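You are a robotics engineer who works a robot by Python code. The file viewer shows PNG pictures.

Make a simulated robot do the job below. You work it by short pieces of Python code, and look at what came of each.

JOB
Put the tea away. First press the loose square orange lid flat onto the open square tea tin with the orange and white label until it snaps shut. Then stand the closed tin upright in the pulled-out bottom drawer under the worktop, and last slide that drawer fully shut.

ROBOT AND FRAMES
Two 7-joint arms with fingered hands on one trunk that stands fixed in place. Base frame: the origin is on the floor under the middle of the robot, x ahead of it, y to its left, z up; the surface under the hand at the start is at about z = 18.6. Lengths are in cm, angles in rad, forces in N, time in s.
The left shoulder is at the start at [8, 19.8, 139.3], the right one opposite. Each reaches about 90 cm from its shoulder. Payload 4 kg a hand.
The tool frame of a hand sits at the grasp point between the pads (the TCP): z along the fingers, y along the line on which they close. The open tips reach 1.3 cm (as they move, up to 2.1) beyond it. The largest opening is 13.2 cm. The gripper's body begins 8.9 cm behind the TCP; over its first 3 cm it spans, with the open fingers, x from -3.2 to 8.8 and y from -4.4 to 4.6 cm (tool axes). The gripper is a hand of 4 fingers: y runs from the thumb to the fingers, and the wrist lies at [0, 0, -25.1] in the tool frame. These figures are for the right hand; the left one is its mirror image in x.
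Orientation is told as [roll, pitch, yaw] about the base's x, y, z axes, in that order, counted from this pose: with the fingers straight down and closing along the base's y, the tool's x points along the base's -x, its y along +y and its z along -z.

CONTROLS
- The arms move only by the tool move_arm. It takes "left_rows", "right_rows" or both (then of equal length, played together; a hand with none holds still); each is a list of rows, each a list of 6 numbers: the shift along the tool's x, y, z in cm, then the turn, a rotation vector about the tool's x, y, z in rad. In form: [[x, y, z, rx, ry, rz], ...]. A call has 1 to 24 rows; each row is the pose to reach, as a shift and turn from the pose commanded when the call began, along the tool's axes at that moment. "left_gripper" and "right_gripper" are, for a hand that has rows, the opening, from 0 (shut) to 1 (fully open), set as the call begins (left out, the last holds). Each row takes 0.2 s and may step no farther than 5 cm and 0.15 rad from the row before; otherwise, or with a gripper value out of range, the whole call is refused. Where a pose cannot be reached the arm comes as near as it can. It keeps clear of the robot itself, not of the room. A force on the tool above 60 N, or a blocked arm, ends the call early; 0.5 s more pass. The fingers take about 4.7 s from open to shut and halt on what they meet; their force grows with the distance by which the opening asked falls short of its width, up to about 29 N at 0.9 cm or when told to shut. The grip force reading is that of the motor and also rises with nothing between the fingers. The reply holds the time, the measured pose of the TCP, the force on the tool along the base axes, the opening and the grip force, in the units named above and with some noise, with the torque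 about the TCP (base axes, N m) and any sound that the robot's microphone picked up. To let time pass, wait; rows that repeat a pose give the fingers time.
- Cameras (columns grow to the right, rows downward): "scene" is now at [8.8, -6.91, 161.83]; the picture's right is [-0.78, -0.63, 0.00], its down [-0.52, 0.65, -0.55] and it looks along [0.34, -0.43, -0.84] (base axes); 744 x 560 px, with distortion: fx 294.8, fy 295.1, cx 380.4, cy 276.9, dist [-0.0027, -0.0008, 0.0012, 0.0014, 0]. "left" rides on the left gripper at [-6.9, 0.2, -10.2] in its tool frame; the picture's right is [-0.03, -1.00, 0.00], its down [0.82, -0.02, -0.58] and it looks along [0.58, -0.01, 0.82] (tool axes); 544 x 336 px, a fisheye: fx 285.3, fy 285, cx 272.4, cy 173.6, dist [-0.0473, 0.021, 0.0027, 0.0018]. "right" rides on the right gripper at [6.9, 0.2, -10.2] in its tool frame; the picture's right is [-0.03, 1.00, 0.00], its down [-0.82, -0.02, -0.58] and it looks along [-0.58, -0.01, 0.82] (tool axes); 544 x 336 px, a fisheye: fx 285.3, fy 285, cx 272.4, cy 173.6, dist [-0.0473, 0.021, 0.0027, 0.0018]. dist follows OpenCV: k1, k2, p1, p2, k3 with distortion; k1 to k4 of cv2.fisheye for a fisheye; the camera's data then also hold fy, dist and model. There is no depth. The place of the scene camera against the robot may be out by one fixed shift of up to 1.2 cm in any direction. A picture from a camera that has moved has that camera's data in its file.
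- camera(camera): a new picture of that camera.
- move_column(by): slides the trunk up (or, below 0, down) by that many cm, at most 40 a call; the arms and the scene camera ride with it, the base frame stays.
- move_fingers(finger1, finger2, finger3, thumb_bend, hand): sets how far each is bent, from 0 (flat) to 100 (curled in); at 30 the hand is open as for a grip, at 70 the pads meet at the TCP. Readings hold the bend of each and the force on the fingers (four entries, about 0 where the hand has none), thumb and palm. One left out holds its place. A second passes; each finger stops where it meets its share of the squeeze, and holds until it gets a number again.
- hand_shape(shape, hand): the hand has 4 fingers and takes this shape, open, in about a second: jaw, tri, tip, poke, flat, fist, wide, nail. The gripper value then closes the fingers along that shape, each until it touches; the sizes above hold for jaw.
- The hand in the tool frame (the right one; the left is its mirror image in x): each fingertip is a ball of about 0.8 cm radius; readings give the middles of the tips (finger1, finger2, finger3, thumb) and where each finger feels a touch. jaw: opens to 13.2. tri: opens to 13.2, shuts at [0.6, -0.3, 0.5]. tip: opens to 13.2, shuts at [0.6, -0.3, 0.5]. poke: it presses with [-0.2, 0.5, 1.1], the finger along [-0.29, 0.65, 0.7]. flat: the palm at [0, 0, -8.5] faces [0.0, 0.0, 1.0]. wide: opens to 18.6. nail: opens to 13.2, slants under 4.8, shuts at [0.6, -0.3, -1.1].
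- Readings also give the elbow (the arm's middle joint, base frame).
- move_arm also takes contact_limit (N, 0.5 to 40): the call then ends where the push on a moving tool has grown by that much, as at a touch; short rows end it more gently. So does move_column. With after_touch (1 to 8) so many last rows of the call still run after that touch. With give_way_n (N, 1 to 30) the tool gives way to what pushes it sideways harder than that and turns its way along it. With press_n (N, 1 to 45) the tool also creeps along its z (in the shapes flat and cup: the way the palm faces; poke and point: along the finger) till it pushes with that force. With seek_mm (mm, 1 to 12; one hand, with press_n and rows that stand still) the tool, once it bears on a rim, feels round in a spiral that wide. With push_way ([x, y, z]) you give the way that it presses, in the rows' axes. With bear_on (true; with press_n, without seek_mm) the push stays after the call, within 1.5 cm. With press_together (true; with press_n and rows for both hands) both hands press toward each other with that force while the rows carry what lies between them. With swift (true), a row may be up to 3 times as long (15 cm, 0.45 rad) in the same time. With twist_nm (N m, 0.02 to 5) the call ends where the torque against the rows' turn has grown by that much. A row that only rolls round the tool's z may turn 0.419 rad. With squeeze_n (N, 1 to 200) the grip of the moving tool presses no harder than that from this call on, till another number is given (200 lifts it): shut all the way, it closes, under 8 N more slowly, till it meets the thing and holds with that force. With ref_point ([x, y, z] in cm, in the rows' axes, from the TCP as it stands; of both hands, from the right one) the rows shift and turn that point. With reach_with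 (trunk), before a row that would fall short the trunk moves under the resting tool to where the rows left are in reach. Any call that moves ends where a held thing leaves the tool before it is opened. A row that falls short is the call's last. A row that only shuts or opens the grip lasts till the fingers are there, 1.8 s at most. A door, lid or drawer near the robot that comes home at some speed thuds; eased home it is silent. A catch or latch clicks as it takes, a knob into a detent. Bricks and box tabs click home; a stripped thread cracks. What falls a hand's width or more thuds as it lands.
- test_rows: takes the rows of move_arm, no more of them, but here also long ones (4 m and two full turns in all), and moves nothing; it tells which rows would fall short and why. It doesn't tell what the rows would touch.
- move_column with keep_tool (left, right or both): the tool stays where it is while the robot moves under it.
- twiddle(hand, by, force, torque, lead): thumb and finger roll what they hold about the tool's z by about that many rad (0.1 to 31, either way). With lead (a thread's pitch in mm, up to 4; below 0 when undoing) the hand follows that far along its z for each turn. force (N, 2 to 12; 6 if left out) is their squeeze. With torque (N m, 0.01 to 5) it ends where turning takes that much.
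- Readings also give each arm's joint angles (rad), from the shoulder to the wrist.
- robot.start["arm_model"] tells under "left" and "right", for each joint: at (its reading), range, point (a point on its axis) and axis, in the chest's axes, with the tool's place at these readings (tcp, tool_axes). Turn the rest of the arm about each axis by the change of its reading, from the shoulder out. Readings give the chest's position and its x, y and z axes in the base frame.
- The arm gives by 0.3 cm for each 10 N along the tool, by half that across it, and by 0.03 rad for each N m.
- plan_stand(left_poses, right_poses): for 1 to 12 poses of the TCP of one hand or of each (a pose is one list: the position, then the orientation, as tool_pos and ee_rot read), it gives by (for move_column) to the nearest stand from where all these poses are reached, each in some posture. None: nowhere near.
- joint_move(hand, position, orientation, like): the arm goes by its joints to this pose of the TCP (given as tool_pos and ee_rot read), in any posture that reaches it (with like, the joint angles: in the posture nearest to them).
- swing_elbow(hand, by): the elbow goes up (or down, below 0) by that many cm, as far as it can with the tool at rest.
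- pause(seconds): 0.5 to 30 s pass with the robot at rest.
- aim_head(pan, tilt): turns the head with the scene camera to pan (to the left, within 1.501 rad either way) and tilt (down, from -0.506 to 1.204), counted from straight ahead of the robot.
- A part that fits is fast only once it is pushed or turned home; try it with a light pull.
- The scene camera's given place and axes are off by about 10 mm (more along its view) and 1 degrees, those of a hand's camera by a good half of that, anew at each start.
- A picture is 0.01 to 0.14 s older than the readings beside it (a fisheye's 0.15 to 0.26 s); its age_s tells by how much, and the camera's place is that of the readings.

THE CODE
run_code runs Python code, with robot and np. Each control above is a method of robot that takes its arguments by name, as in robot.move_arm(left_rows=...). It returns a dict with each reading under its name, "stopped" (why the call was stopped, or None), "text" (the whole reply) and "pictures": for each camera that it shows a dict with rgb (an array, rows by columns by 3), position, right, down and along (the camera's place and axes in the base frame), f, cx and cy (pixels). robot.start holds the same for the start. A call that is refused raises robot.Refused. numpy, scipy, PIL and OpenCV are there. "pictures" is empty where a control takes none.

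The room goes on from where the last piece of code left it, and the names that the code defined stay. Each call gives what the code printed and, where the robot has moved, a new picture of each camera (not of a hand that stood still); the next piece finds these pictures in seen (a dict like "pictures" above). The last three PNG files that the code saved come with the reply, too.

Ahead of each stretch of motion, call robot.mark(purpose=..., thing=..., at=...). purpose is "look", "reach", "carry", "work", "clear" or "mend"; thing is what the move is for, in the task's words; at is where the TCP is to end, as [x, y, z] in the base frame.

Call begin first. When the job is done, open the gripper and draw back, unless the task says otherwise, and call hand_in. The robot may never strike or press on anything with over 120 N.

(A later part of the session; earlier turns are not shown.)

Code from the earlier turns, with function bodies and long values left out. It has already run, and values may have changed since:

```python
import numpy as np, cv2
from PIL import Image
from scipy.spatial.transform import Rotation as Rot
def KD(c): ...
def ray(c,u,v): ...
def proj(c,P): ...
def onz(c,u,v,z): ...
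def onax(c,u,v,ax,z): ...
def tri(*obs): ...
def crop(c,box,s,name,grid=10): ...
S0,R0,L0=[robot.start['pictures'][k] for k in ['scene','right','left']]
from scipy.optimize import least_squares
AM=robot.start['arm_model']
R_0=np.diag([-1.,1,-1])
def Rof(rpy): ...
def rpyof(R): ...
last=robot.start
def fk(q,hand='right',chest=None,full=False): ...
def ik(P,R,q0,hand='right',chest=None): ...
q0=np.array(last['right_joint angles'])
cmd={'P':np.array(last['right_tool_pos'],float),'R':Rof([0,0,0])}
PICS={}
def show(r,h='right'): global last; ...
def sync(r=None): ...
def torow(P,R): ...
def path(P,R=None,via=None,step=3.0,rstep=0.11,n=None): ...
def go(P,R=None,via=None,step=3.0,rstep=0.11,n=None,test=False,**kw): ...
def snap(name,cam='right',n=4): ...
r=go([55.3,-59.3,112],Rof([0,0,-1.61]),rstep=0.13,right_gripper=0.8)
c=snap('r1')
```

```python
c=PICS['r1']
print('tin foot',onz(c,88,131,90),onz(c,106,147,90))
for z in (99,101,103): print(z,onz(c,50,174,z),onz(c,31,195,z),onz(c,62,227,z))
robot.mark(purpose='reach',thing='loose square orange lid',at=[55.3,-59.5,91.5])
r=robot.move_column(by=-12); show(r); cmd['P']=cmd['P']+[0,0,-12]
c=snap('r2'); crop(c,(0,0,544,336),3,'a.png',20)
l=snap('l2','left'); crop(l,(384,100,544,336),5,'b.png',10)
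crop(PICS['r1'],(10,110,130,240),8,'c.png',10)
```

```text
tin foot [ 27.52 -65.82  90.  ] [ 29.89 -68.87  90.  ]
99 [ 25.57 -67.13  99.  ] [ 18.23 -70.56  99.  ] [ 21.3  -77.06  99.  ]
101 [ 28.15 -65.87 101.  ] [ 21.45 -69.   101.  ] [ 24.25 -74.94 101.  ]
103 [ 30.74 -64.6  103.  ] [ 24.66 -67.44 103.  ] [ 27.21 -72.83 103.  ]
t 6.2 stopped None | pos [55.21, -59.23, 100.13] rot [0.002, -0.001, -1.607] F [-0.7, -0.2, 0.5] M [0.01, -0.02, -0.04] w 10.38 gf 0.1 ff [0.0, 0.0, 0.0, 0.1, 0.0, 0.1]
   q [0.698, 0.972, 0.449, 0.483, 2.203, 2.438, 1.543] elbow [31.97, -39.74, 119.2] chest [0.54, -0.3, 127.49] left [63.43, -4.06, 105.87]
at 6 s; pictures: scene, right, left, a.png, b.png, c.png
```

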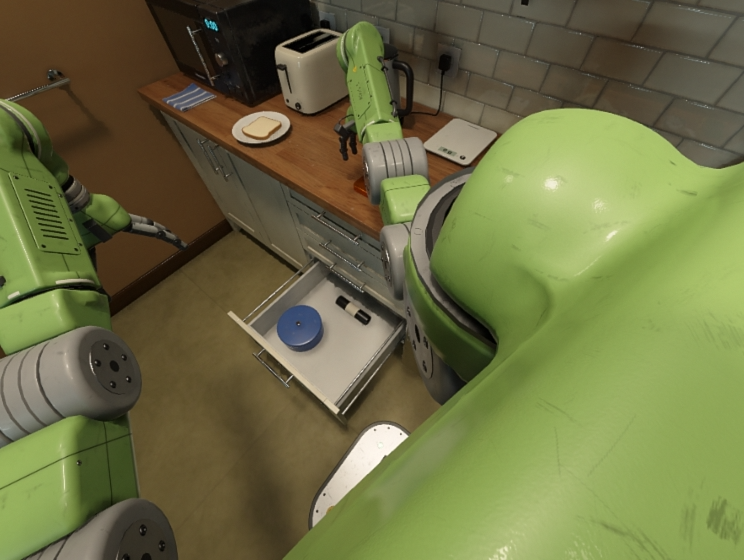

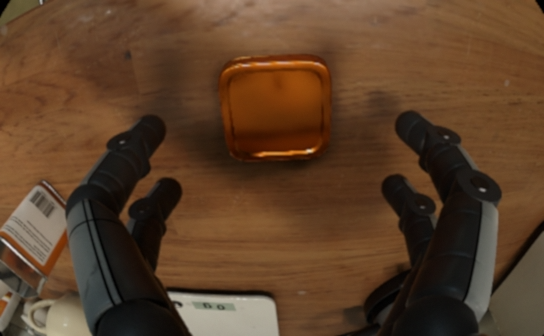

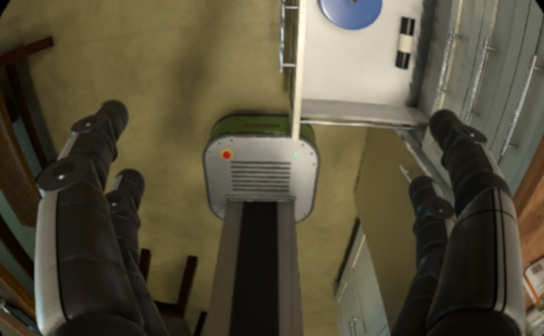

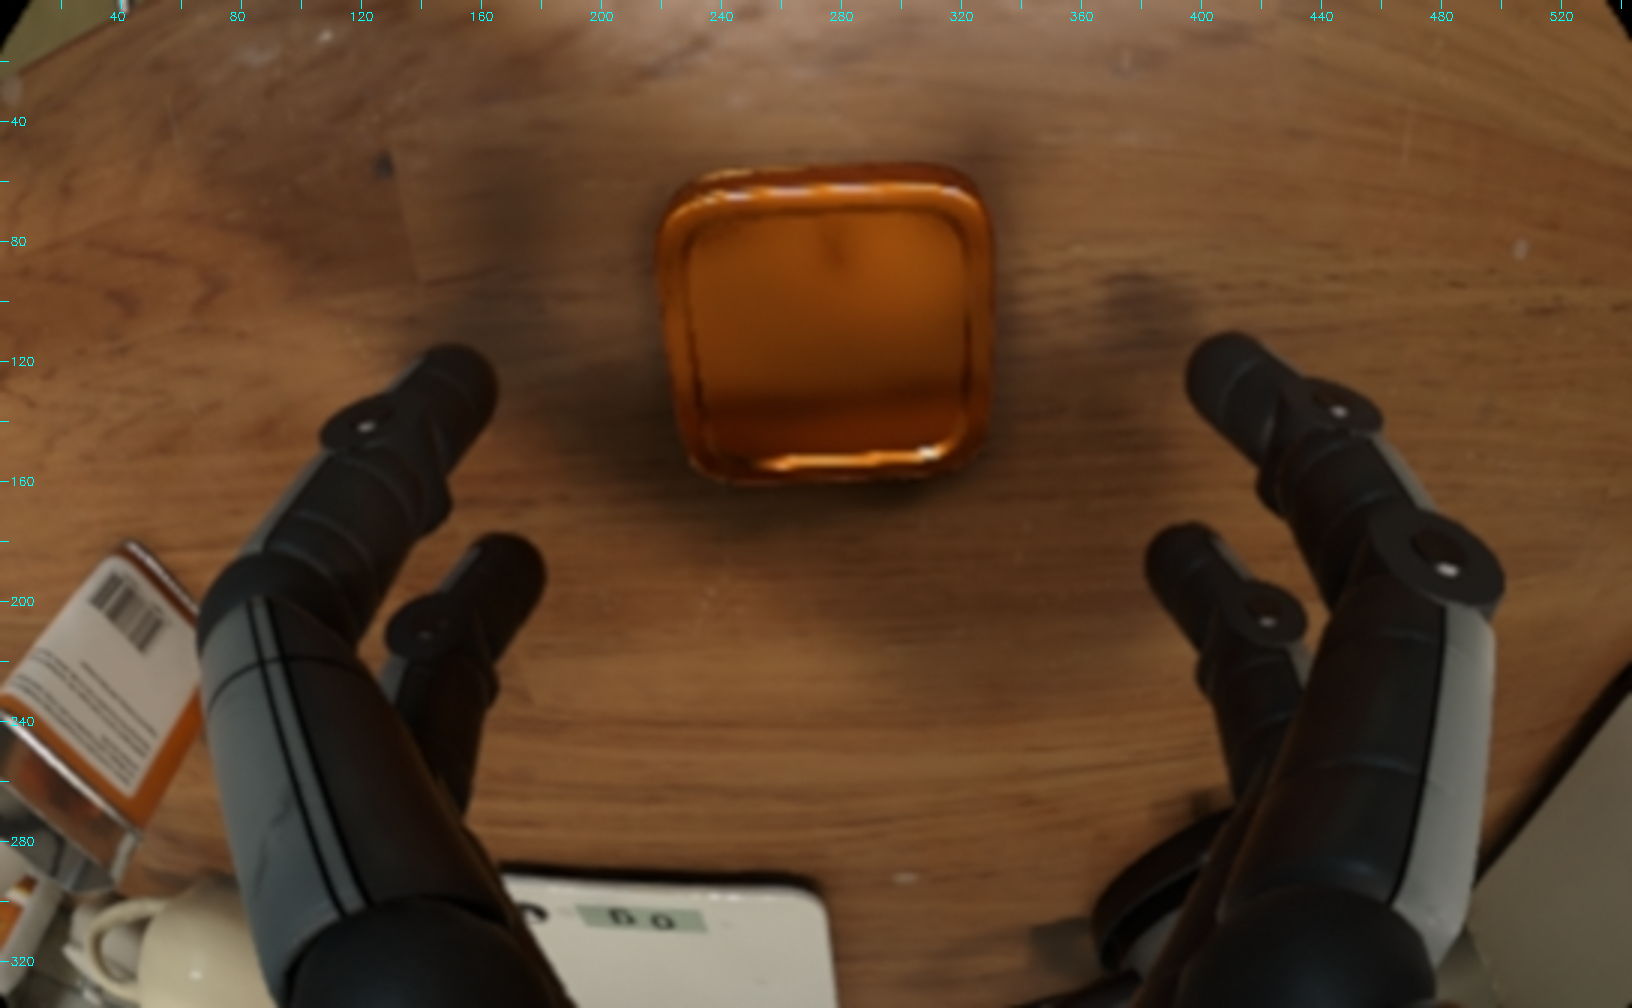

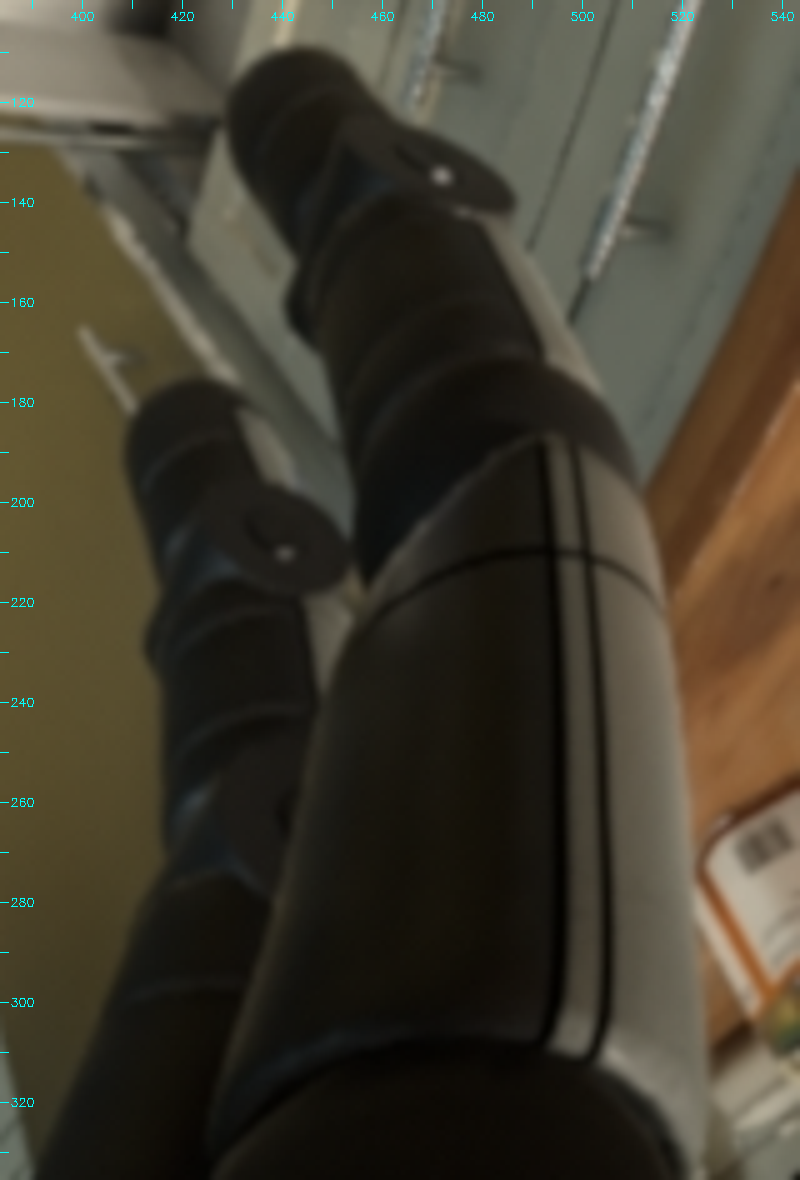

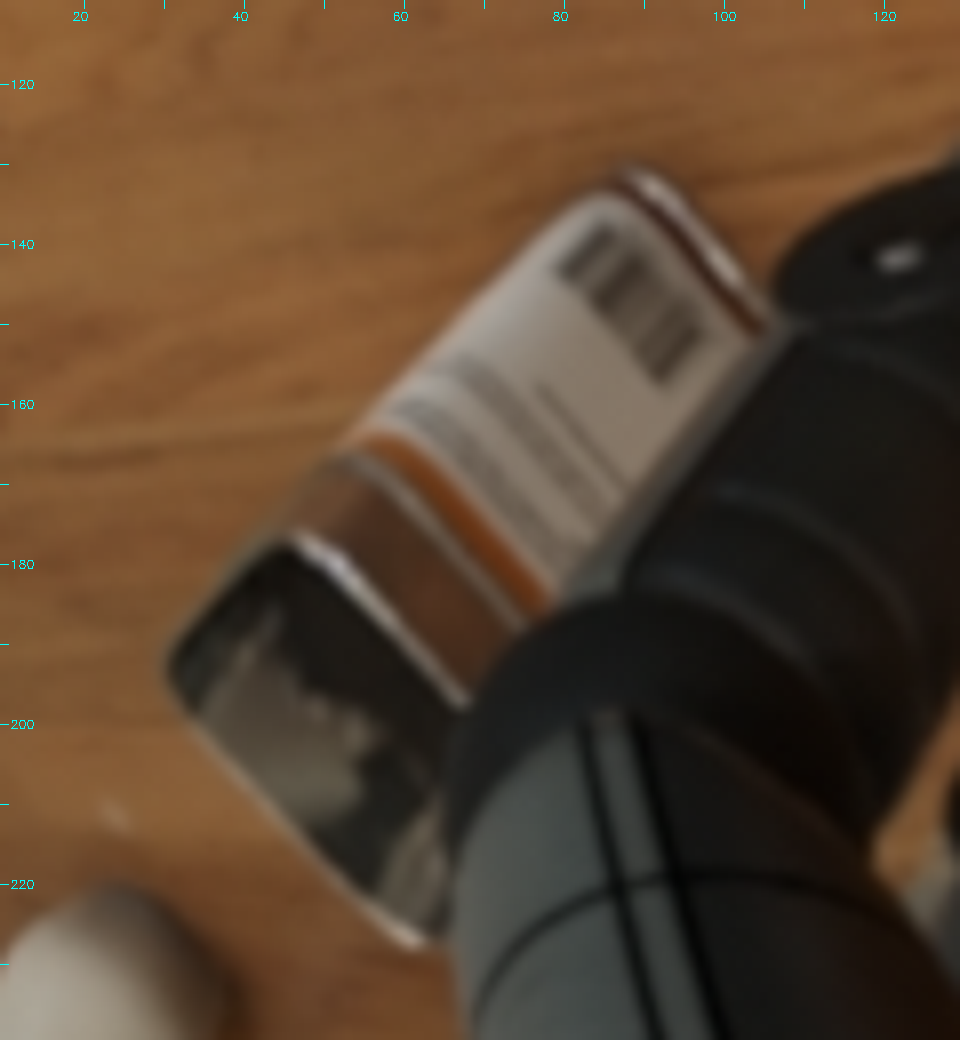

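```python
def camR(c): 
    M=np.stack([c['right'],c['down'],c['along']],1); U,_,V=np.linalg.svd(M); return U@V
for n in ['r0','r1','r2']:
    c=PICS[n]; R=Rof(c['rot']); print(R.T@(c['position']-c['P']), np.round(R.T@camR(c),4).tolist())
CP0=np.mean([Rof(PICS[n]['rot']).T@(PICS[n]['position']-PICS[n]['P']) for n in ['r0','r1','r2']],0)
CR0=Rot.from_matrix([Rof(PICS[n]['rot']).T@camR(PICS[n]) for n in ['r0','r1','r2']]).mean().as_matrix()
CAL=np.zeros(6)
def toolpose(c):
    R=camR(c)@CR0.T; return c['position']-R@CP0,R
def cal(c,x=None):
    x=CAL if x is None else x
    P,R=toolpose(c); d=dict(c); M=R@Rot.from_rotvec(x[3:6]).as_matrix()@CR0
    d['position']=P+R@(CP0+x[:3]); d['right'],d['down'],d['along']=M.T; return d
def ortho(c,z,x0,x1,y0,y1,res=0.1):
    xs=np.arange(x0,x1,res); ys=np.arange(y1,y0,-res); X,Y=np.meshgrid(xs,ys)
    uv=proj(c,np.stack([X.ravel(),Y.ravel(),np.full(X.size,z)],1)).astype(np.float32)
    return cv2.remap(c['rgb'],uv[:,0].reshape(X.shape),uv[:,1].reshape(X.shape),cv2.INTER_CUBIC),X,Y
O=[ortho(cal(PICS[n]),90,25,85,-90,-45)[0] for n in ['r0','r1','r2']]
Image.fromarray(np.hstack(O)).save('a.png')
c=cal(PICS['r2']); P,R=toolpose(PICS['r2']); print(c['tips'],PICS['r1']['tips'])
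def overlay(c,curves,box,s,name,gain=1.0):
    im=Image.fromarray(np.clip(c['rgb']*gain,0,255).astype(np.uint8)).crop(box); a=np.array(im.resize((im.width*s,im.height*s),Image.BICUBIC))
    for i,cv in enumerate(curves):
        for u,v in proj(c,cv):
            cv2.circle(a,(int(round((u-box[0]+.5)*s-.5)),int(round((v-box[1]+.5)*s-.5))),1,[(0,255,255),(0,255,0),(255,0,255),(255,255,0)][i%4],-1)
    if name: Image.fromarray(a).save(name)
    return a
def ball(c,p,r):
    d=p-c['position']; d/=np.linalg.norm(d); a=np.cross(d,[1,0,0.]); a/=np.linalg.norm(a); b=np.cross(d,a)
    t=np.linspace(0,2*np.pi,50); return p+r*(np.outer(np.cos(t),a)+np.outer(np.sin(t),b))
tips=(c['tips']+PICS['r1']['tips'])/2
overlay(c,[ball(c,P+R@t,0.8) for t in tips],(100,90,460,230),4,'b.png',1.6);
```

```text
[  6.87   0.09 -10.22] [[-0.0246, -0.8163, -0.5771], [0.9997, -0.0198, -0.0146], [0.0005, -0.5773, 0.8166]]
[  6.92   0.29 -10.26] [[-0.0271, -0.8153, -0.5785], [0.9996, -0.0217, -0.0162], [0.0006, -0.5787, 0.8156]]
[  6.93   0.32 -10.23] [[-0.0255, -0.8158, -0.5777], [0.9997, -0.0198, -0.0162], [0.0018, -0.5779, 0.8161]]
[[ 1.82  6.1   0.53]
 [-1.78  6.07  0.46]
 [-1.82 -6.04  0.48]
 [ 1.77 -6.08  0.45]] [[ 1.82  6.1   0.53]
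 [-1.78  6.07  0.46]
 [-1.82 -6.04  0.48]
 [ 1.77 -6.08  0.45]]
at 6 s; pictures: a.png, b.png
```

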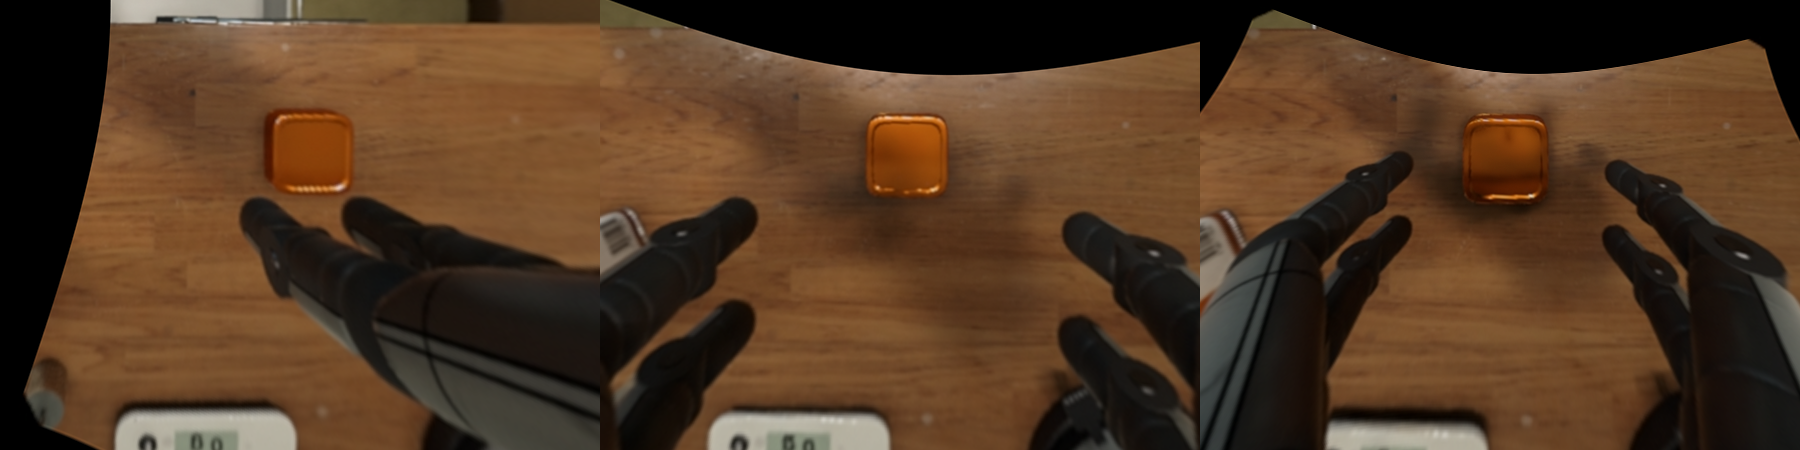

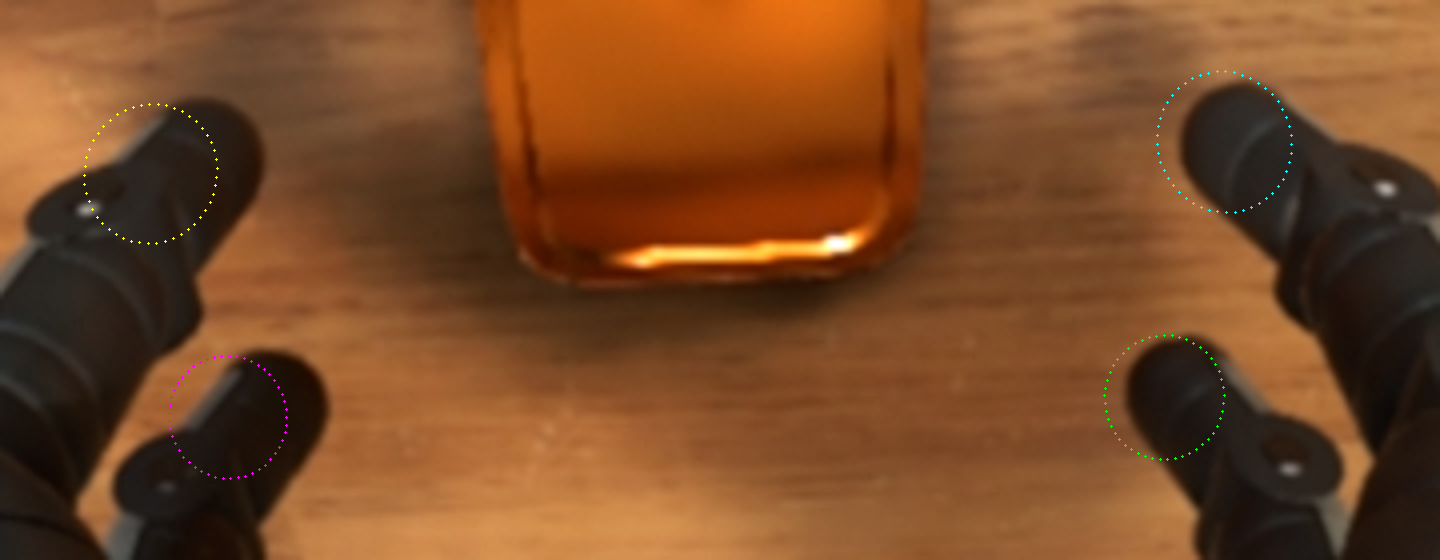

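```python
from scipy.ndimage import map_coordinates, gaussian_filter
def gray(c): return c['rgb'].astype(float)@[0.5,0.35,0.15]
def tip_edges(c,centers,angs):
    g=gaussian_filter(c['rgb'][...,0].astype(float),0.6); out=[]
    for (u,v),(a0,a1) in zip(centers,angs):
        E=[]
        for a in np.radians(np.linspace(a0,a1,14)):
            rr=np.arange(9,23,0.1); p=map_coordinates(g,[v+rr*np.sin(a),u+rr*np.cos(a)],order=3); i=np.argmax(np.gradient(p))
            E.append((u+rr[i]*np.cos(a),v+rr[i]*np.sin(a)))
        out.append(E)
    return out
TE=[(PICS['r1'],np.array([[1.8,6.07,.49],[-1.8,6.07,.49],[-1.8,-6.07,.49],[1.8,-6.07,.49]]),tip_edges(PICS['r1'],[(411,126),(396,188),(167,192),(150,130)],[(140,290),(150,300),(-120,30),(-115,40)])),
    (PICS['r0'],np.array([[1.8,7.42,.5],[-1.8,7.42,.5],[-1.8,-7.42,.5],[1.8,-7.42,.5]]),tip_edges(PICS['r0'],[(434,127),(417,188),(145,192),(127,132)],[(140,290),(150,300),(-120,30),(-115,40)]))]
def hp(im):
    g=np.log(im.astype(np.float32)@np.array([.4,.4,.2],np.float32)+8); return cv2.GaussianBlur(g,(0,0),1.2)-cv2.GaussianBlur(g,(0,0),7)
def woodmask(im):
    f=im.astype(float)+1; m=(f[...,0]>50)&(f[...,0]/f[...,2]>1.35)&(f[...,0]/f[...,2]<3.8)&(f[...,0]/f[...,1]>1.2)
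    return cv2.erode(m.astype(np.uint8),np.ones((21,21),np.uint8))
def matches(na,nb,z=90,box=(15,95,-100,-47),h=22,sr=12,th=0.72):
    ca,cb=cal(PICS[na]),cal(PICS[nb]); A,X,Y=ortho(ca,z,*box); B,_,_=ortho(cb,z,*box)
    a,b=hp(A),hp(B); m=woodmask(A)&woodmask(B); out=[]
    for i in range(h+sr,a.shape[0]-h-sr,16):
        for j in range(h+sr,a.shape[1]-h-sr,16):
            if m[i-h:i+h,j-h:j+h].min()==0: continue
            r=cv2.matchTemplate(b[i-h-sr:i+h+sr+1,j-h-sr:j+h+sr+1],a[i-h:i+h+1,j-h:j+h+1],cv2.TM_CCOEFF_NORMED)
            y,x=np.unravel_index(r.argmax(),r.shape)
            if r.max()<th or min(x,y)==0 or max(x,y)==2*sr: continue
            cx=r[y,x-1]-2*r[y,x]+r[y,x+1]; cy=r[y-1,x]-2*r[y,x]+r[y+1,x]
            if min(-cx,-cy)<0.012: continue
            dx=x-sr+0.5*(r[y,x-1]-r[y,x+1])/cx; dy=y-sr+0.5*(r[y-1,x]-r[y+1,x])/cy
            out.append((na,proj(ca,[X[i,j],Y[i,j],z])[0],nb,proj(cb,[X[i,j]+dx*.1,Y[i,j]-dy*.1,z])[0]))
    return out
M=[]
for a,b in [('r0','r1'),('r0','r2'),('r1','r2')]:
    m=matches(a,b); print(a,b,len(m)); M+=m
def res(x,usetips=True):
    C={n:cal(PICS[n],x[:6]) for n in set([m[0] for m in M]+[m[2] for m in M])}; r=[]
    for a,ua,b,ub in M: r+=list((onz(C[a],*ua,x[6])-onz(C[b],*ub,x[6]))[:2]/0.08)
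    if usetips:
      for c,tp,E in TE:
        cc=cal(c,x[:6]); P,R=toolpose(c)
        for t,e in zip(tp,E):
            for u,v in e:
                o,d=ray(cc,u,v); r.append((np.linalg.norm(np.cross(P+R@t-o,d))-x[7])/0.05)
    return np.r_[r,x[:3]/0.5,x[3:6]/0.01,(x[7]-.8)/.05]
for ut in (False,True):
    s=least_squares(res,np.r_[np.zeros(6),90,.8],loss='soft_l1',args=(ut,)); print(np.round(s.x,4).tolist(),np.sqrt(np.mean(s.fun**2)),np.median(abs(s.fun)))
CAL=s.x[:6]; ZW=s.x[6]
c=cal(PICS['r2']); P,R=toolpose(PICS['r2'])
overlay(c,[ball(c,P+R@t,s.x[7]) for t in tips],(100,90,460,230),4,'b.png',1.6);
```

```text
r0 r1 103
r0 r2 47
r1 r2 132
[0.2424, -0.1813, -0.1925, 0.0081, -0.01, 0.0028, 90.6094, 0.8] 0.6694164070653108 0.3449006697000101
[0.2848, -0.3779, -0.2156, 0.0059, -0.0093, -0.0041, 90.69, 0.8231] 0.9407691520591126 0.538972634693824
at 6 s; pictures: b.png
```

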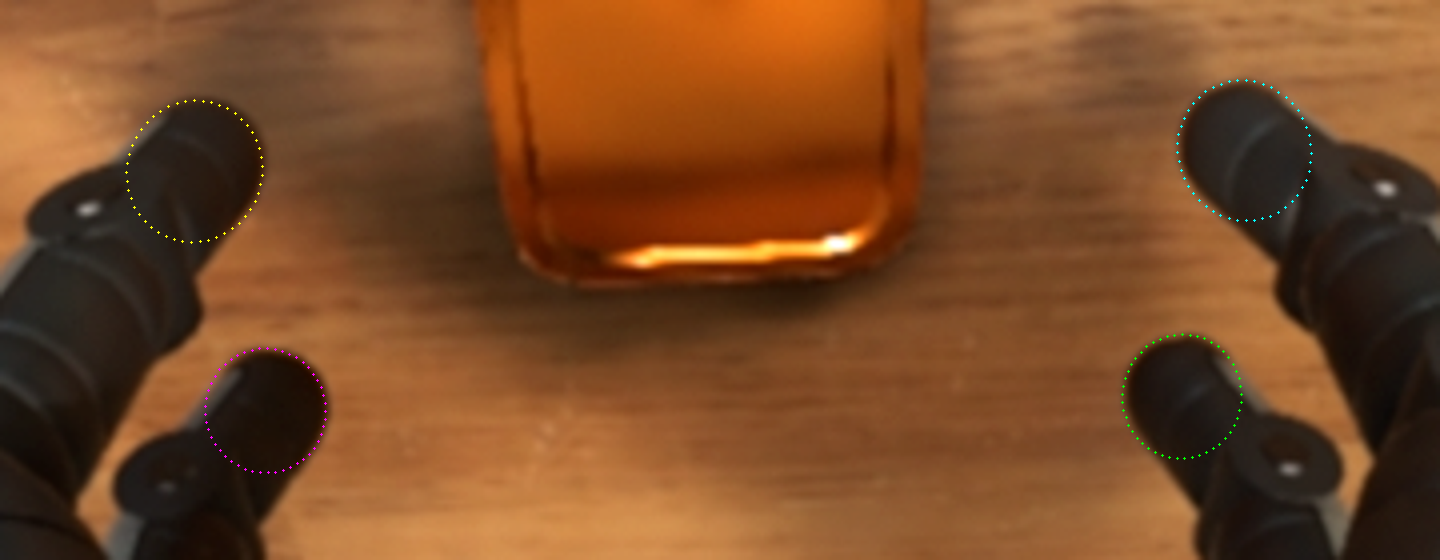

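```python
def rsq(cx,cy,z,yaw,h,rc,n=10,ne=12):
    pts=[]
    for k in range(4):
        a0=k*np.pi/2; cc=(h-rc)*np.sqrt(2)*np.array([np.cos(a0+np.pi/4),np.sin(a0+np.pi/4)]); cn=(h-rc)*np.sqrt(2)*np.array([np.cos(a0+3*np.pi/4),np.sin(a0+3*np.pi/4)])
        for a in np.linspace(a0,a0+np.pi/2,n): pts.append(cc+rc*np.array([np.cos(a),np.sin(a)]))
        e=rc*np.array([np.cos(a0+np.pi/2),np.sin(a0+np.pi/2)])
        for t in np.linspace(0,1,ne+2)[1:-1]: pts.append(cc+(cn-cc)*t+e)
    p=np.array(pts)@np.array([[np.cos(yaw),np.sin(yaw)],[-np.sin(yaw),np.cos(yaw)]])+[cx,cy]
    return np.c_[p,np.full(len(p),z)]
def lid_contour(c,seed,rmin,rmax):
    f=gaussian_filter(c['rgb'][...,2].astype(float),0.5); g=gaussian_filter(c['rgb'][...,0].astype(float),0.5); out=[]
    for a in np.linspace(0,2*np.pi,120,endpoint=False):
        rr=np.arange(rmax,rmin,-0.1); xy=[seed[1]+rr*np.sin(a),seed[0]+rr*np.cos(a)]
        b=map_coordinates(f,xy,order=1); q=b/(map_coordinates(g,xy,order=1)+1)
        i=np.argmax(q<0.2)
        if i>0: out.append((xy[1][i],xy[0][i]))
    return np.array(out)
from scipy.spatial import ConvexHull
def sil_res(c,pts3,uv):
    o=c['position']; cen=pts3.mean(0)-o; D=np.linalg.norm(cen); w=cen/D; a=np.cross(w,[0.3,1,0]); a/=np.linalg.norm(a); b=np.cross(w,a)
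    q=pts3-o; q=np.c_[q@a,q@b]/(q@w)[:,None]; H=ConvexHull(q).equations
    d=np.array([ray(c,*p)[1] for p in uv]); d=np.c_[d@a,d@b]/(d@w)[:,None]
    return (d@H[:,:2].T+H[:,2]).max(1)*D
LC={'r0':lid_contour(PICS['r0'],(181,156),18,38),'r1':lid_contour(PICS['r1'],(275,67),25,50),'r2':lid_contour(PICS['r2'],(275,107),40,75)}
CC={n:cal(PICS[n]) for n in LC}
def f(x):
    p=np.r_[rsq(x[0],x[1],ZW,x[2],x[3],x[4]),rsq(x[0],x[1],ZW+x[5],x[2],x[3],x[4])]
    return np.concatenate([sil_res(CC[n],p,LC[n]) for n in LC])/0.05
s=least_squares(f,[55.5,-60,0,3.8,1,1.5],loss='soft_l1'); LID=s.x; print(np.round(s.x,3).tolist(),np.median(abs(s.fun)))
x=LID; cv=[rsq(x[0],x[1],ZW,x[2],x[3],x[4]),rsq(x[0],x[1],ZW+x[5],x[2],x[3],x[4])]
Image.fromarray(np.hstack([overlay(CC['r0'],cv,(140,115,220,199),7,None,1.4),overlay(CC['r1'],cv,(230,25,320,109),7,None,1.4),overlay(CC['r2'],cv,(205,35,345,182),4,None,1.4)])).save('a.png')
```

```text
[55.105, -60.103, 0.004, 3.814, 1.519, 1.729] 0.6591634644866669
at 6 s; pictures: a.png
```

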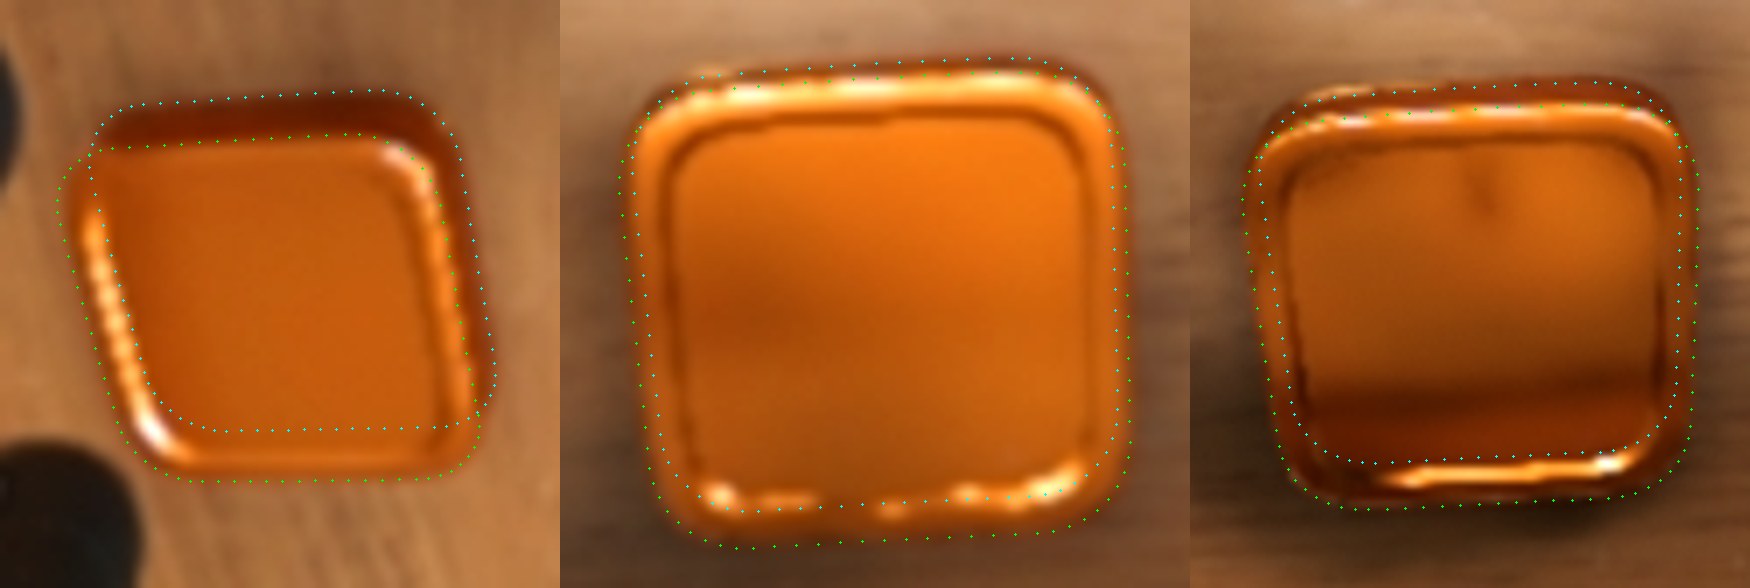

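```python
robot.mark(purpose='reach',thing='loose square orange lid',at=[55.1,-60.1,92.15])
Rg=Rof([0,0,-1.569])
r=go([55.15,-60.12,92.1],Rg,step=1.5,right_gripper=0.72,contact_limit=5)
print(r['right_fingertips'])
c=snap('r3'); crop(c,(0,0,544,336),3,'a.png',20)
overlay(cal(c),cv,(130,70,430,290),4,'b.png',1.4);
```

```text
t 9.8 stopped None | pos [55.16, -60.17, 92.38] rot [-0.001, -0.002, -1.572] F [0.6, 0.3, 1.8] M [-0.01, -0.06, 0.03] w 9.38 gf 0.0 ff [0.8, 0.6, 0.5, 0.1, 0.0, 0.0]
   q [0.709, 0.981, 0.23, 0.548, 2.372, 2.189, 1.663] elbow [31.46, -39.89, 115.92] chest [0.53, -0.28, 127.49] left [63.42, -4.06, 105.84]
    right_touch : [[1.86, 5.98, 1.33], [-1.87, 5.95, 1.3], [-1.85, -5.92, 1.42], None]
    right joints allow a turn about the tool's z of : [1.396, -4.712]
[[1.74, 5.6, 0.48], [-1.81, 5.5, 0.54], [-1.78, -5.47, 0.5], [1.79, -5.5, 0.5]]
at 10 s; pictures: scene, right, a.png, b.png
```

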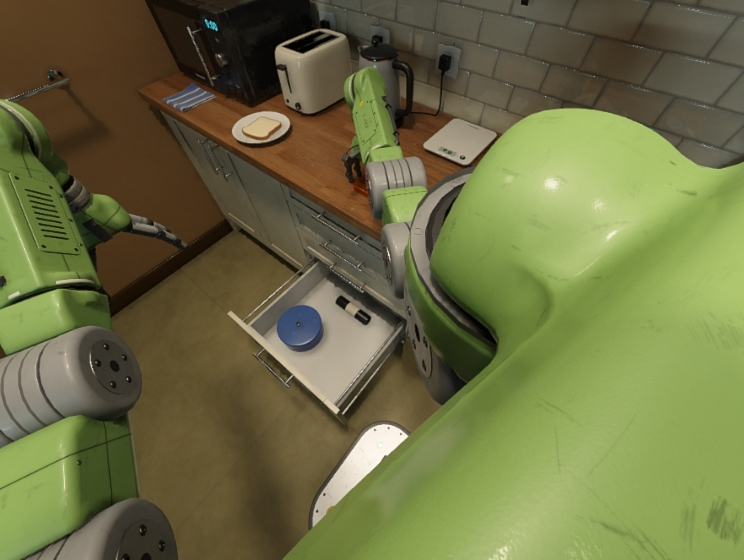

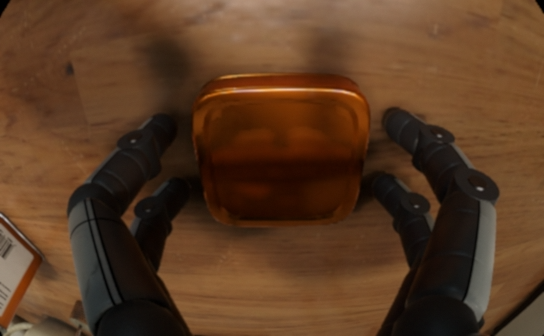

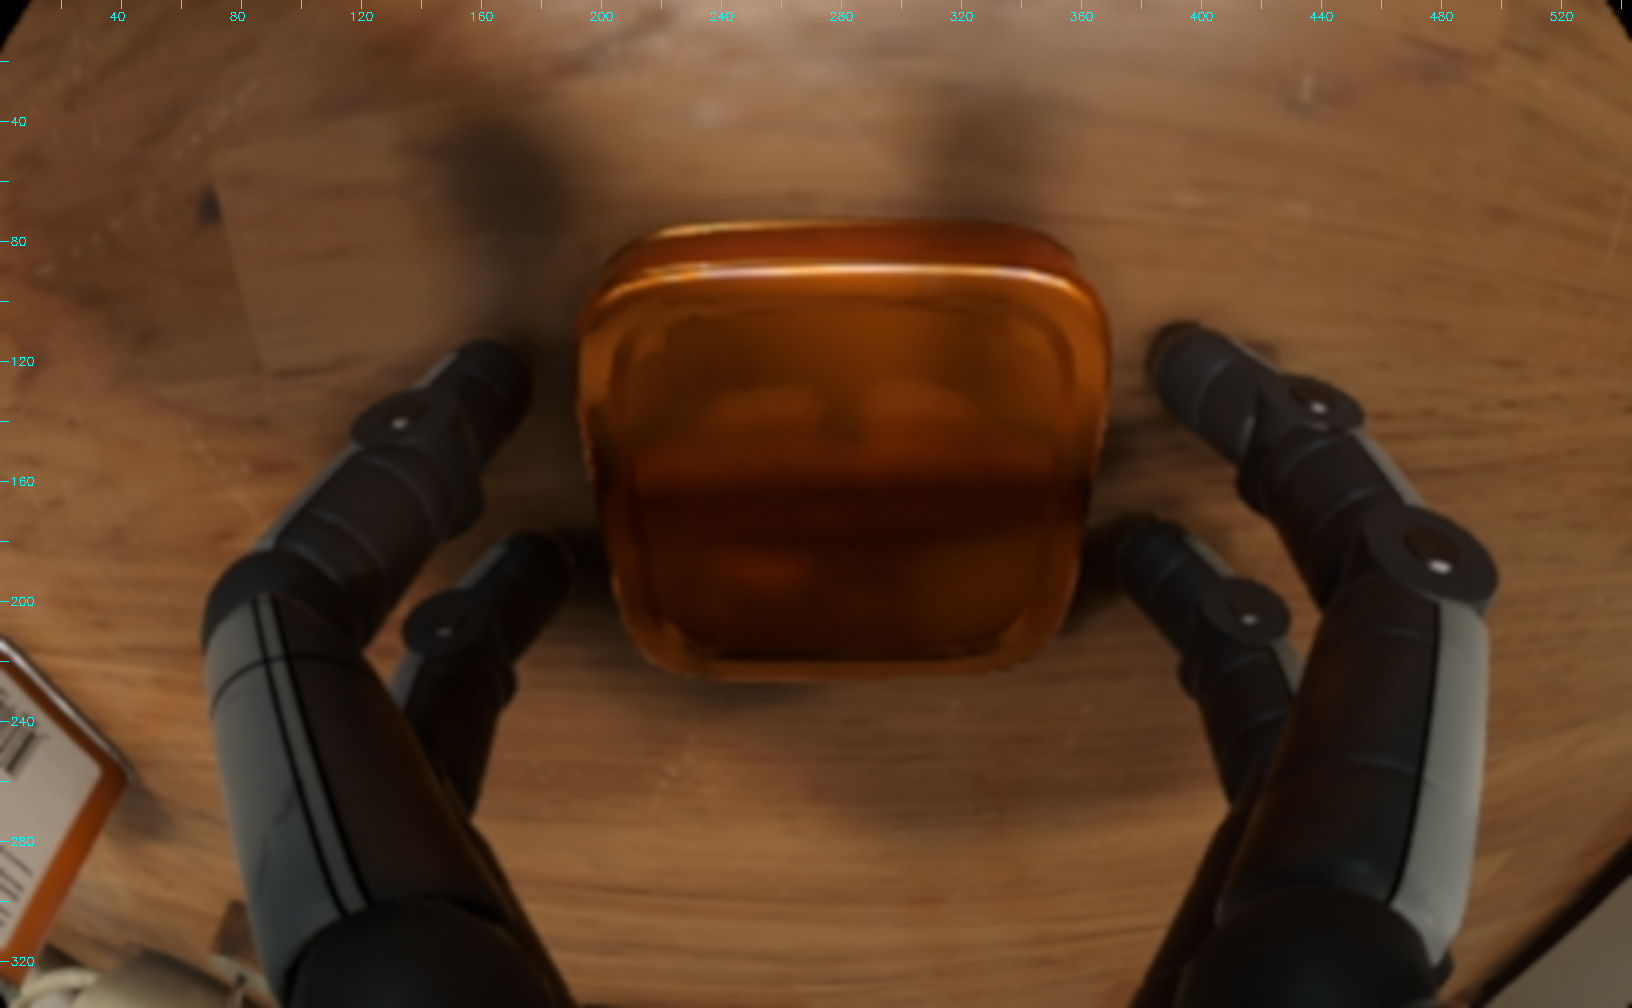

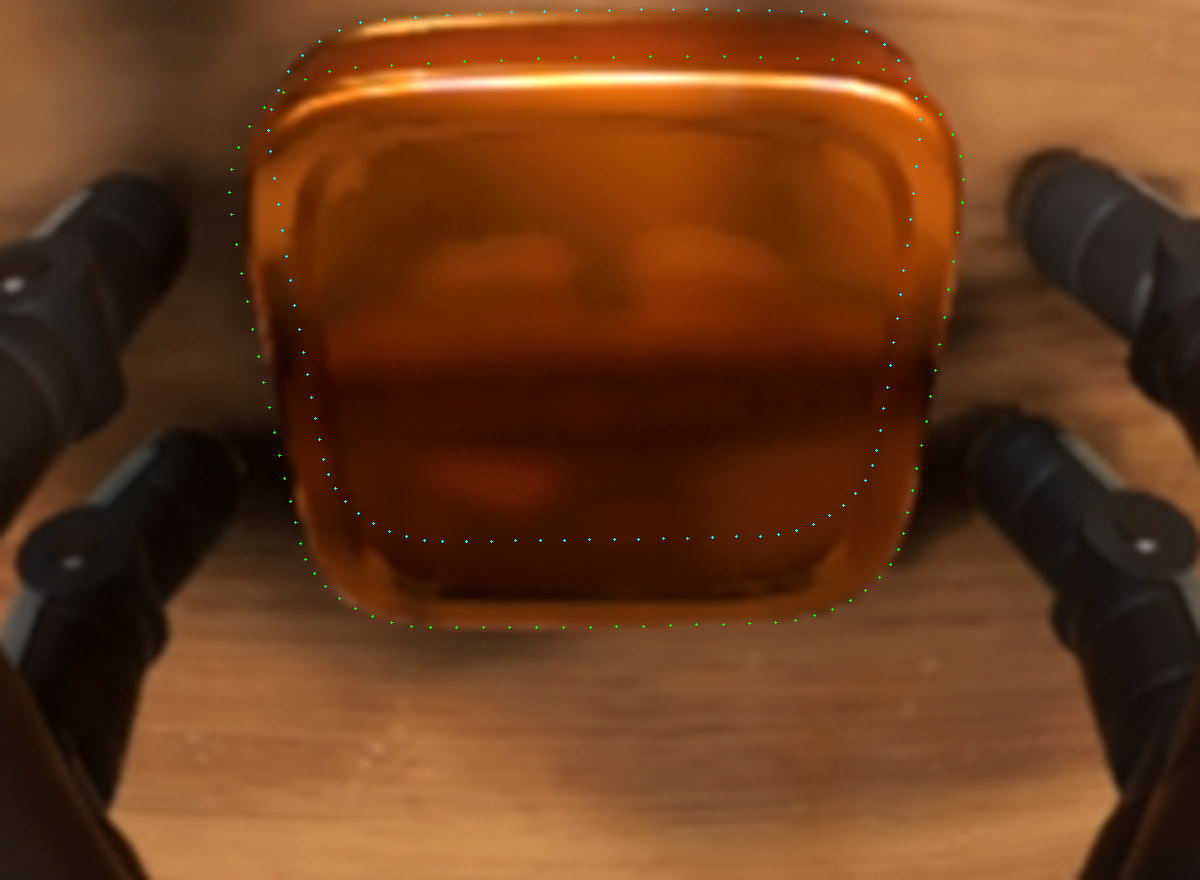

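```python
print(toolpose(PICS['r3'])[0],toolpose(PICS['r2'])[0],toolpose(PICS['r1'])[0])
robot.mark(purpose='reach',thing='loose square orange lid',at=[55.15,-60.12,92.4])
Pn=np.array([55.15,-60.12,92.38])
r=robot.move_arm(right_rows=[torow(Pn,Rg)]*7,right_gripper=0.0,squeeze_n=20); show(r); cmd['P']=Pn
print(r['right_fingertips'])
c=snap('r4'); crop(c,(0,0,544,336),3,'a.png',20)
```

```text
[ 55.15 -60.15  92.39] [ 55.29 -59.21 100.12] [ 55.29 -59.29 112.12]
t 11.4 stopped None | pos [55.03, -60.02, 92.61] rot [-0.003, -0.004, -1.572] F [0.4, -0.1, 0.6] M [-0.02, -0.02, 0.0] w 7.5 gf 20.1 ff [17.7, 17.3, 17.9, 0.0, 17.1, 0.0]
   q [0.709, 0.974, 0.241, 0.55, 2.363, 2.199, 1.658] elbow [31.44, -39.69, 115.67] chest [0.55, -0.3, 127.49] left [63.44, -4.07, 105.83]
    left_mean force : [0.0, 0.33, -0.05]
    right_mean force : [-0.02, -0.08, 0.01]
    right_touch : [[1.8, 4.07, 0.49], [-1.67, 4.04, 0.5], [-1.63, -4.12, 0.47], [1.75, -4.18, 0.56]]
    right joints allow a turn about the tool's z of : [1.396, -4.712]
[[1.78, 4.43, 0.53], [-1.78, 4.43, 0.47], [-1.8, -4.52, 0.48], [1.96, -4.73, 0.51]]
at 11 s; pictures: scene, right, a.png
```

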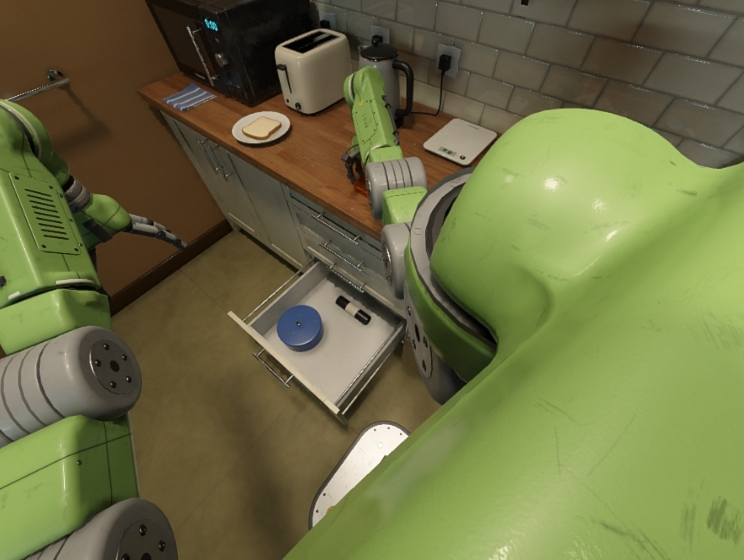

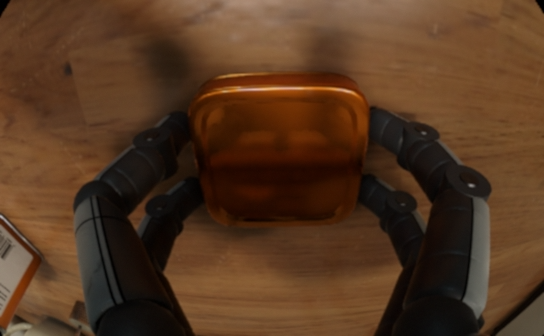

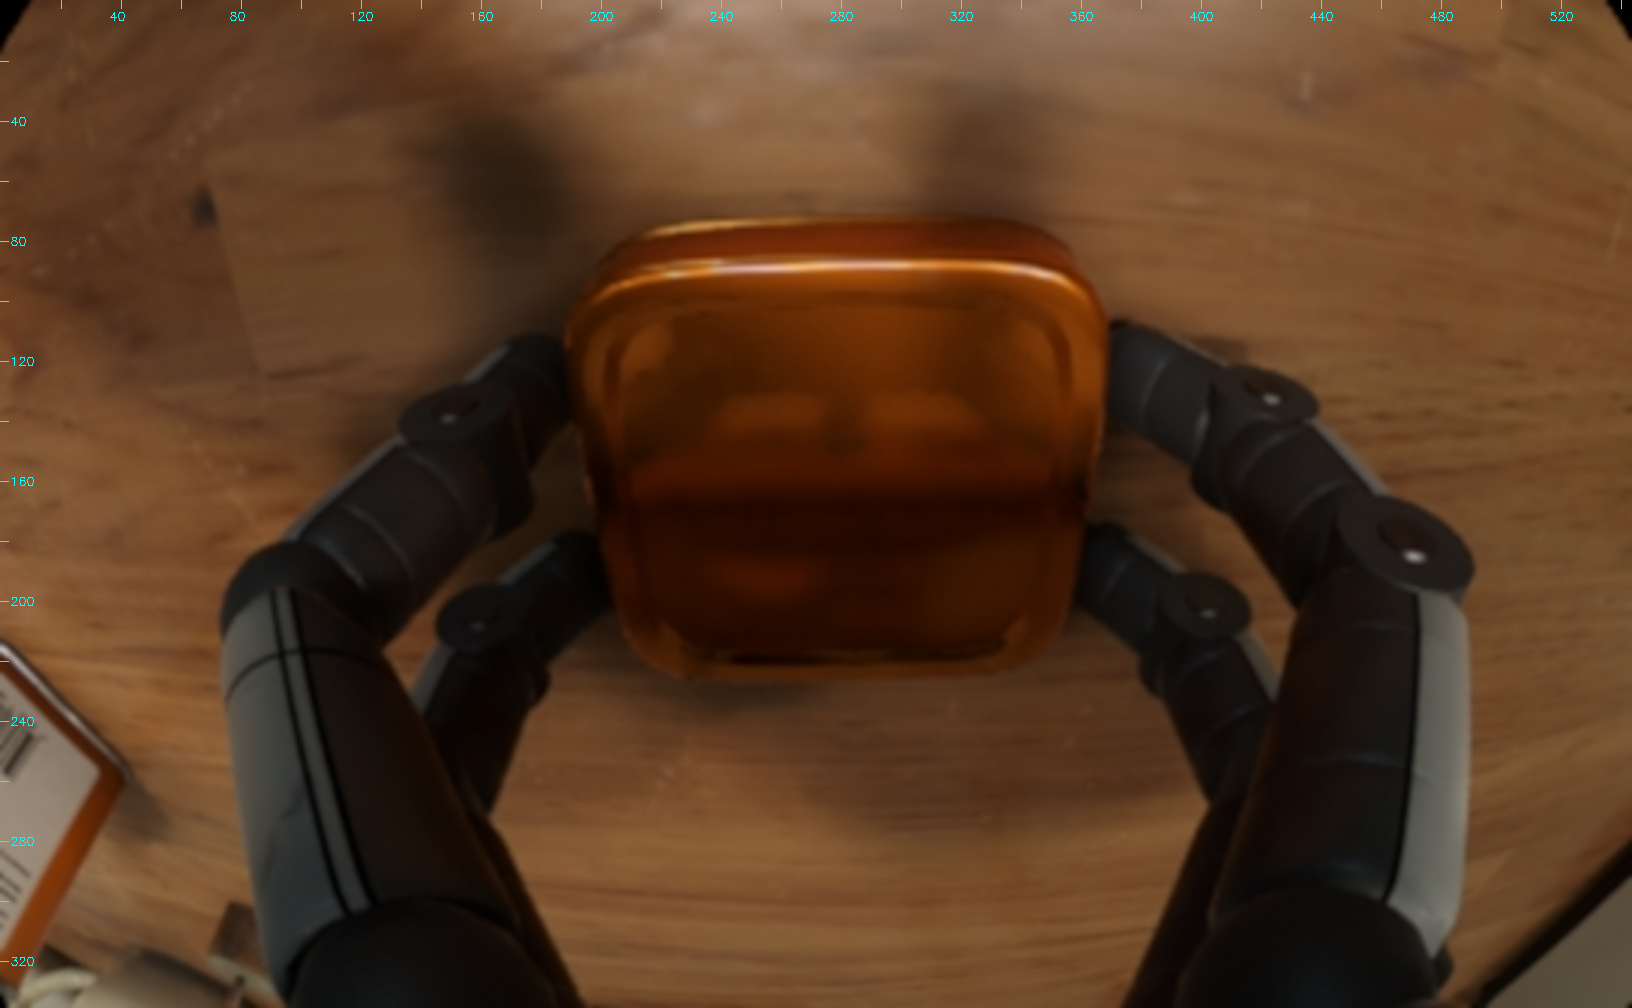

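```python
def rays(c,uv):
    uv=np.atleast_2d(uv); D=np.array(c['dist']); x=(uv[:,0]-c['cx'])/c['f']; y=(uv[:,1]-c['cy'])/c['fy']; rd=np.hypot(x,y); th=rd.copy()
    for i in range(6):
        th-=(th*(1+D[0]*th**2+D[1]*th**4+D[2]*th**6+D[3]*th**8)-rd)/(1+3*D[0]*th**2+5*D[1]*th**4+7*D[2]*th**6+9*D[3]*th**8)
    s=np.sin(th)/np.maximum(rd,1e-9)
    return np.c_[x*s,y*s,np.cos(th)]@np.array([c['right'],c['down'],c['along']])
VC={}; INTR=np.zeros(3)
def cal2(n,x=None,v=None,k=None):
    d=cal(PICS[n],x); v=VC.get(n,np.zeros(6)) if v is None else v; k=INTR if k is None else k
    Q=Rot.from_rotvec(v[3:]).as_matrix(); d['position']=d['position']+v[:3]
    for a in ['right','down','along']: d[a]=Q@d[a]
    d['f']*=1+k[0]; d['fy']*=1+k[0]; d['cx']+=k[1]; d['cy']+=k[2]
    return d
def bundle(names,M):
    global CAL,ZW,INTR
    G={}
    for a,ua,b,ub in M: G.setdefault((a,b),[]).append(np.r_[ua,ub])
    G={k:np.array(v) for k,v in G.items()}
    def f(x):
        V={n:x[11+6*i:17+6*i] for i,n in enumerate(names)}; C={n:cal2(n,x[:6],V[n],x[8:11]) for n in names}; r=[]
        def hit(c,uv):
            d=rays(c,uv); return c['position']+d*((x[6]-c['position'][2])/d[:,2])[:,None]
        for (a,b),g in G.items(): r.append(((hit(C[a],g[:,:2])-hit(C[b],g[:,2:]))[:,:2]/0.08).ravel())
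        for n,(c,tp,E) in zip(['r1','r0'],TE):
            cc=cal2(n,x[:6],np.zeros(6),x[8:11]); P,R=toolpose(c)
            for t,e in zip(tp,E): r.append((np.linalg.norm(np.cross(P+R@t-cc['position'],rays(cc,np.array(e))),axis=1)-x[7])/0.12)
        for n in names: r.append(V[n]/[.04,.04,.04,.0015,.0015,.0015])
        return np.r_[np.concatenate(r),x[:3]/0.5,x[3:6]/0.01,(x[7]-.8)/.05,(x[6]-91.0)/0.06,x[8]/0.005,x[9:11]/1.5]
    s=least_squares(f,np.r_[CAL,91,.8,np.zeros(3+6*len(names))],loss='soft_l1',x_scale='jac')
    x=s.x; CAL=x[:6]; ZW=x[6]; INTR=x[8:11]
    for i,n in enumerate(names): VC[n]=x[11+6*i:17+6*i]; print(n,np.round(VC[n],4).tolist())
    print(np.round(x[:11],4).tolist(),np.median(abs(s.fun)))
M=[]
for a,b in [('r0','r1'),('r0','r2'),('r1','r2'),('r2','r3'),('r1','r3'),('r0','r3')]:
    m=matches(a,b,z=90.7); print(a,b,len(m)); M+=m
bundle(['r0','r1','r2','r3'],M)
TS={'r1':np.array([(88,129.7),(93,131.5),(99,139),(104,146),(30.3,193),(32,187.5),(38,180),(34,201),(42,210),(52,221),(60,228),(64,227.5),(60,157),(70,146),(80,135.5)]),
    'r2':np.array([(43,179.5),(50,184),(58,193),(64,200),(30,192),(15,210),(3,226),(55,260),(62,247),(46,283),(40,294),(30,297)]),
    'r3':np.array([(2,213.5),(20,231),(38,250),(44,258),(35,275),(20,302)])}
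CC={n:cal2(n) for n in TS}
def f(x):
    p=np.r_[rsq(x[0],x[1],ZW,x[2],x[3],1.3),rsq(x[0],x[1],ZW+x[4],x[2],x[3],1.3)]
    return np.r_[np.concatenate([sil_res(CC[n],p,TS[n]) for n in TS])/0.1,(x[3]-3.65)/0.1]
s=least_squares(f,[26,-70,-0.8,3.6,11],loss='soft_l1'); x=TIN=s.x; print(np.round(x,3).tolist(),np.median(abs(s.fun)))
cv=[rsq(x[0],x[1],ZW,x[2],x[3],1.3),rsq(x[0],x[1],ZW+x[4],x[2],x[3],1.3)]
Image.fromarray(np.hstack([overlay(CC['r1'],cv,(15,110,125,250),7,None,1.4),overlay(CC['r2'],cv,(0,170,110,310),7,None,1.4)])).save('a.png')
```

```text
r0 r1 147
r0 r2 53
r1 r2 111
r2 r3 24
r1 r3 18
r0 r3 0
r0 [0.01, 0.038, 0.0292, 0.0032, -0.0017, 0.0009]
r1 [-0.0166, -0.052, -0.0942, 0.0013, 0.0003, 0.0015]
r2 [0.0449, -0.0437, -0.0013, 0.0003, 0.0007, -0.0007]
r3 [-0.0304, 0.0624, 0.0564, -0.0019, 0.0002, -0.0003]
[0.2977, -0.4186, -0.3355, 0.0047, -0.0078, -0.0046, 90.9446, 0.7928, 0.0002, 0.5953, 0.042] 0.17076834539171415
[26.084, -70.082, -1.14, 3.688, 11.242] 0.6139031989151535
at 11 s; pictures: a.png
```

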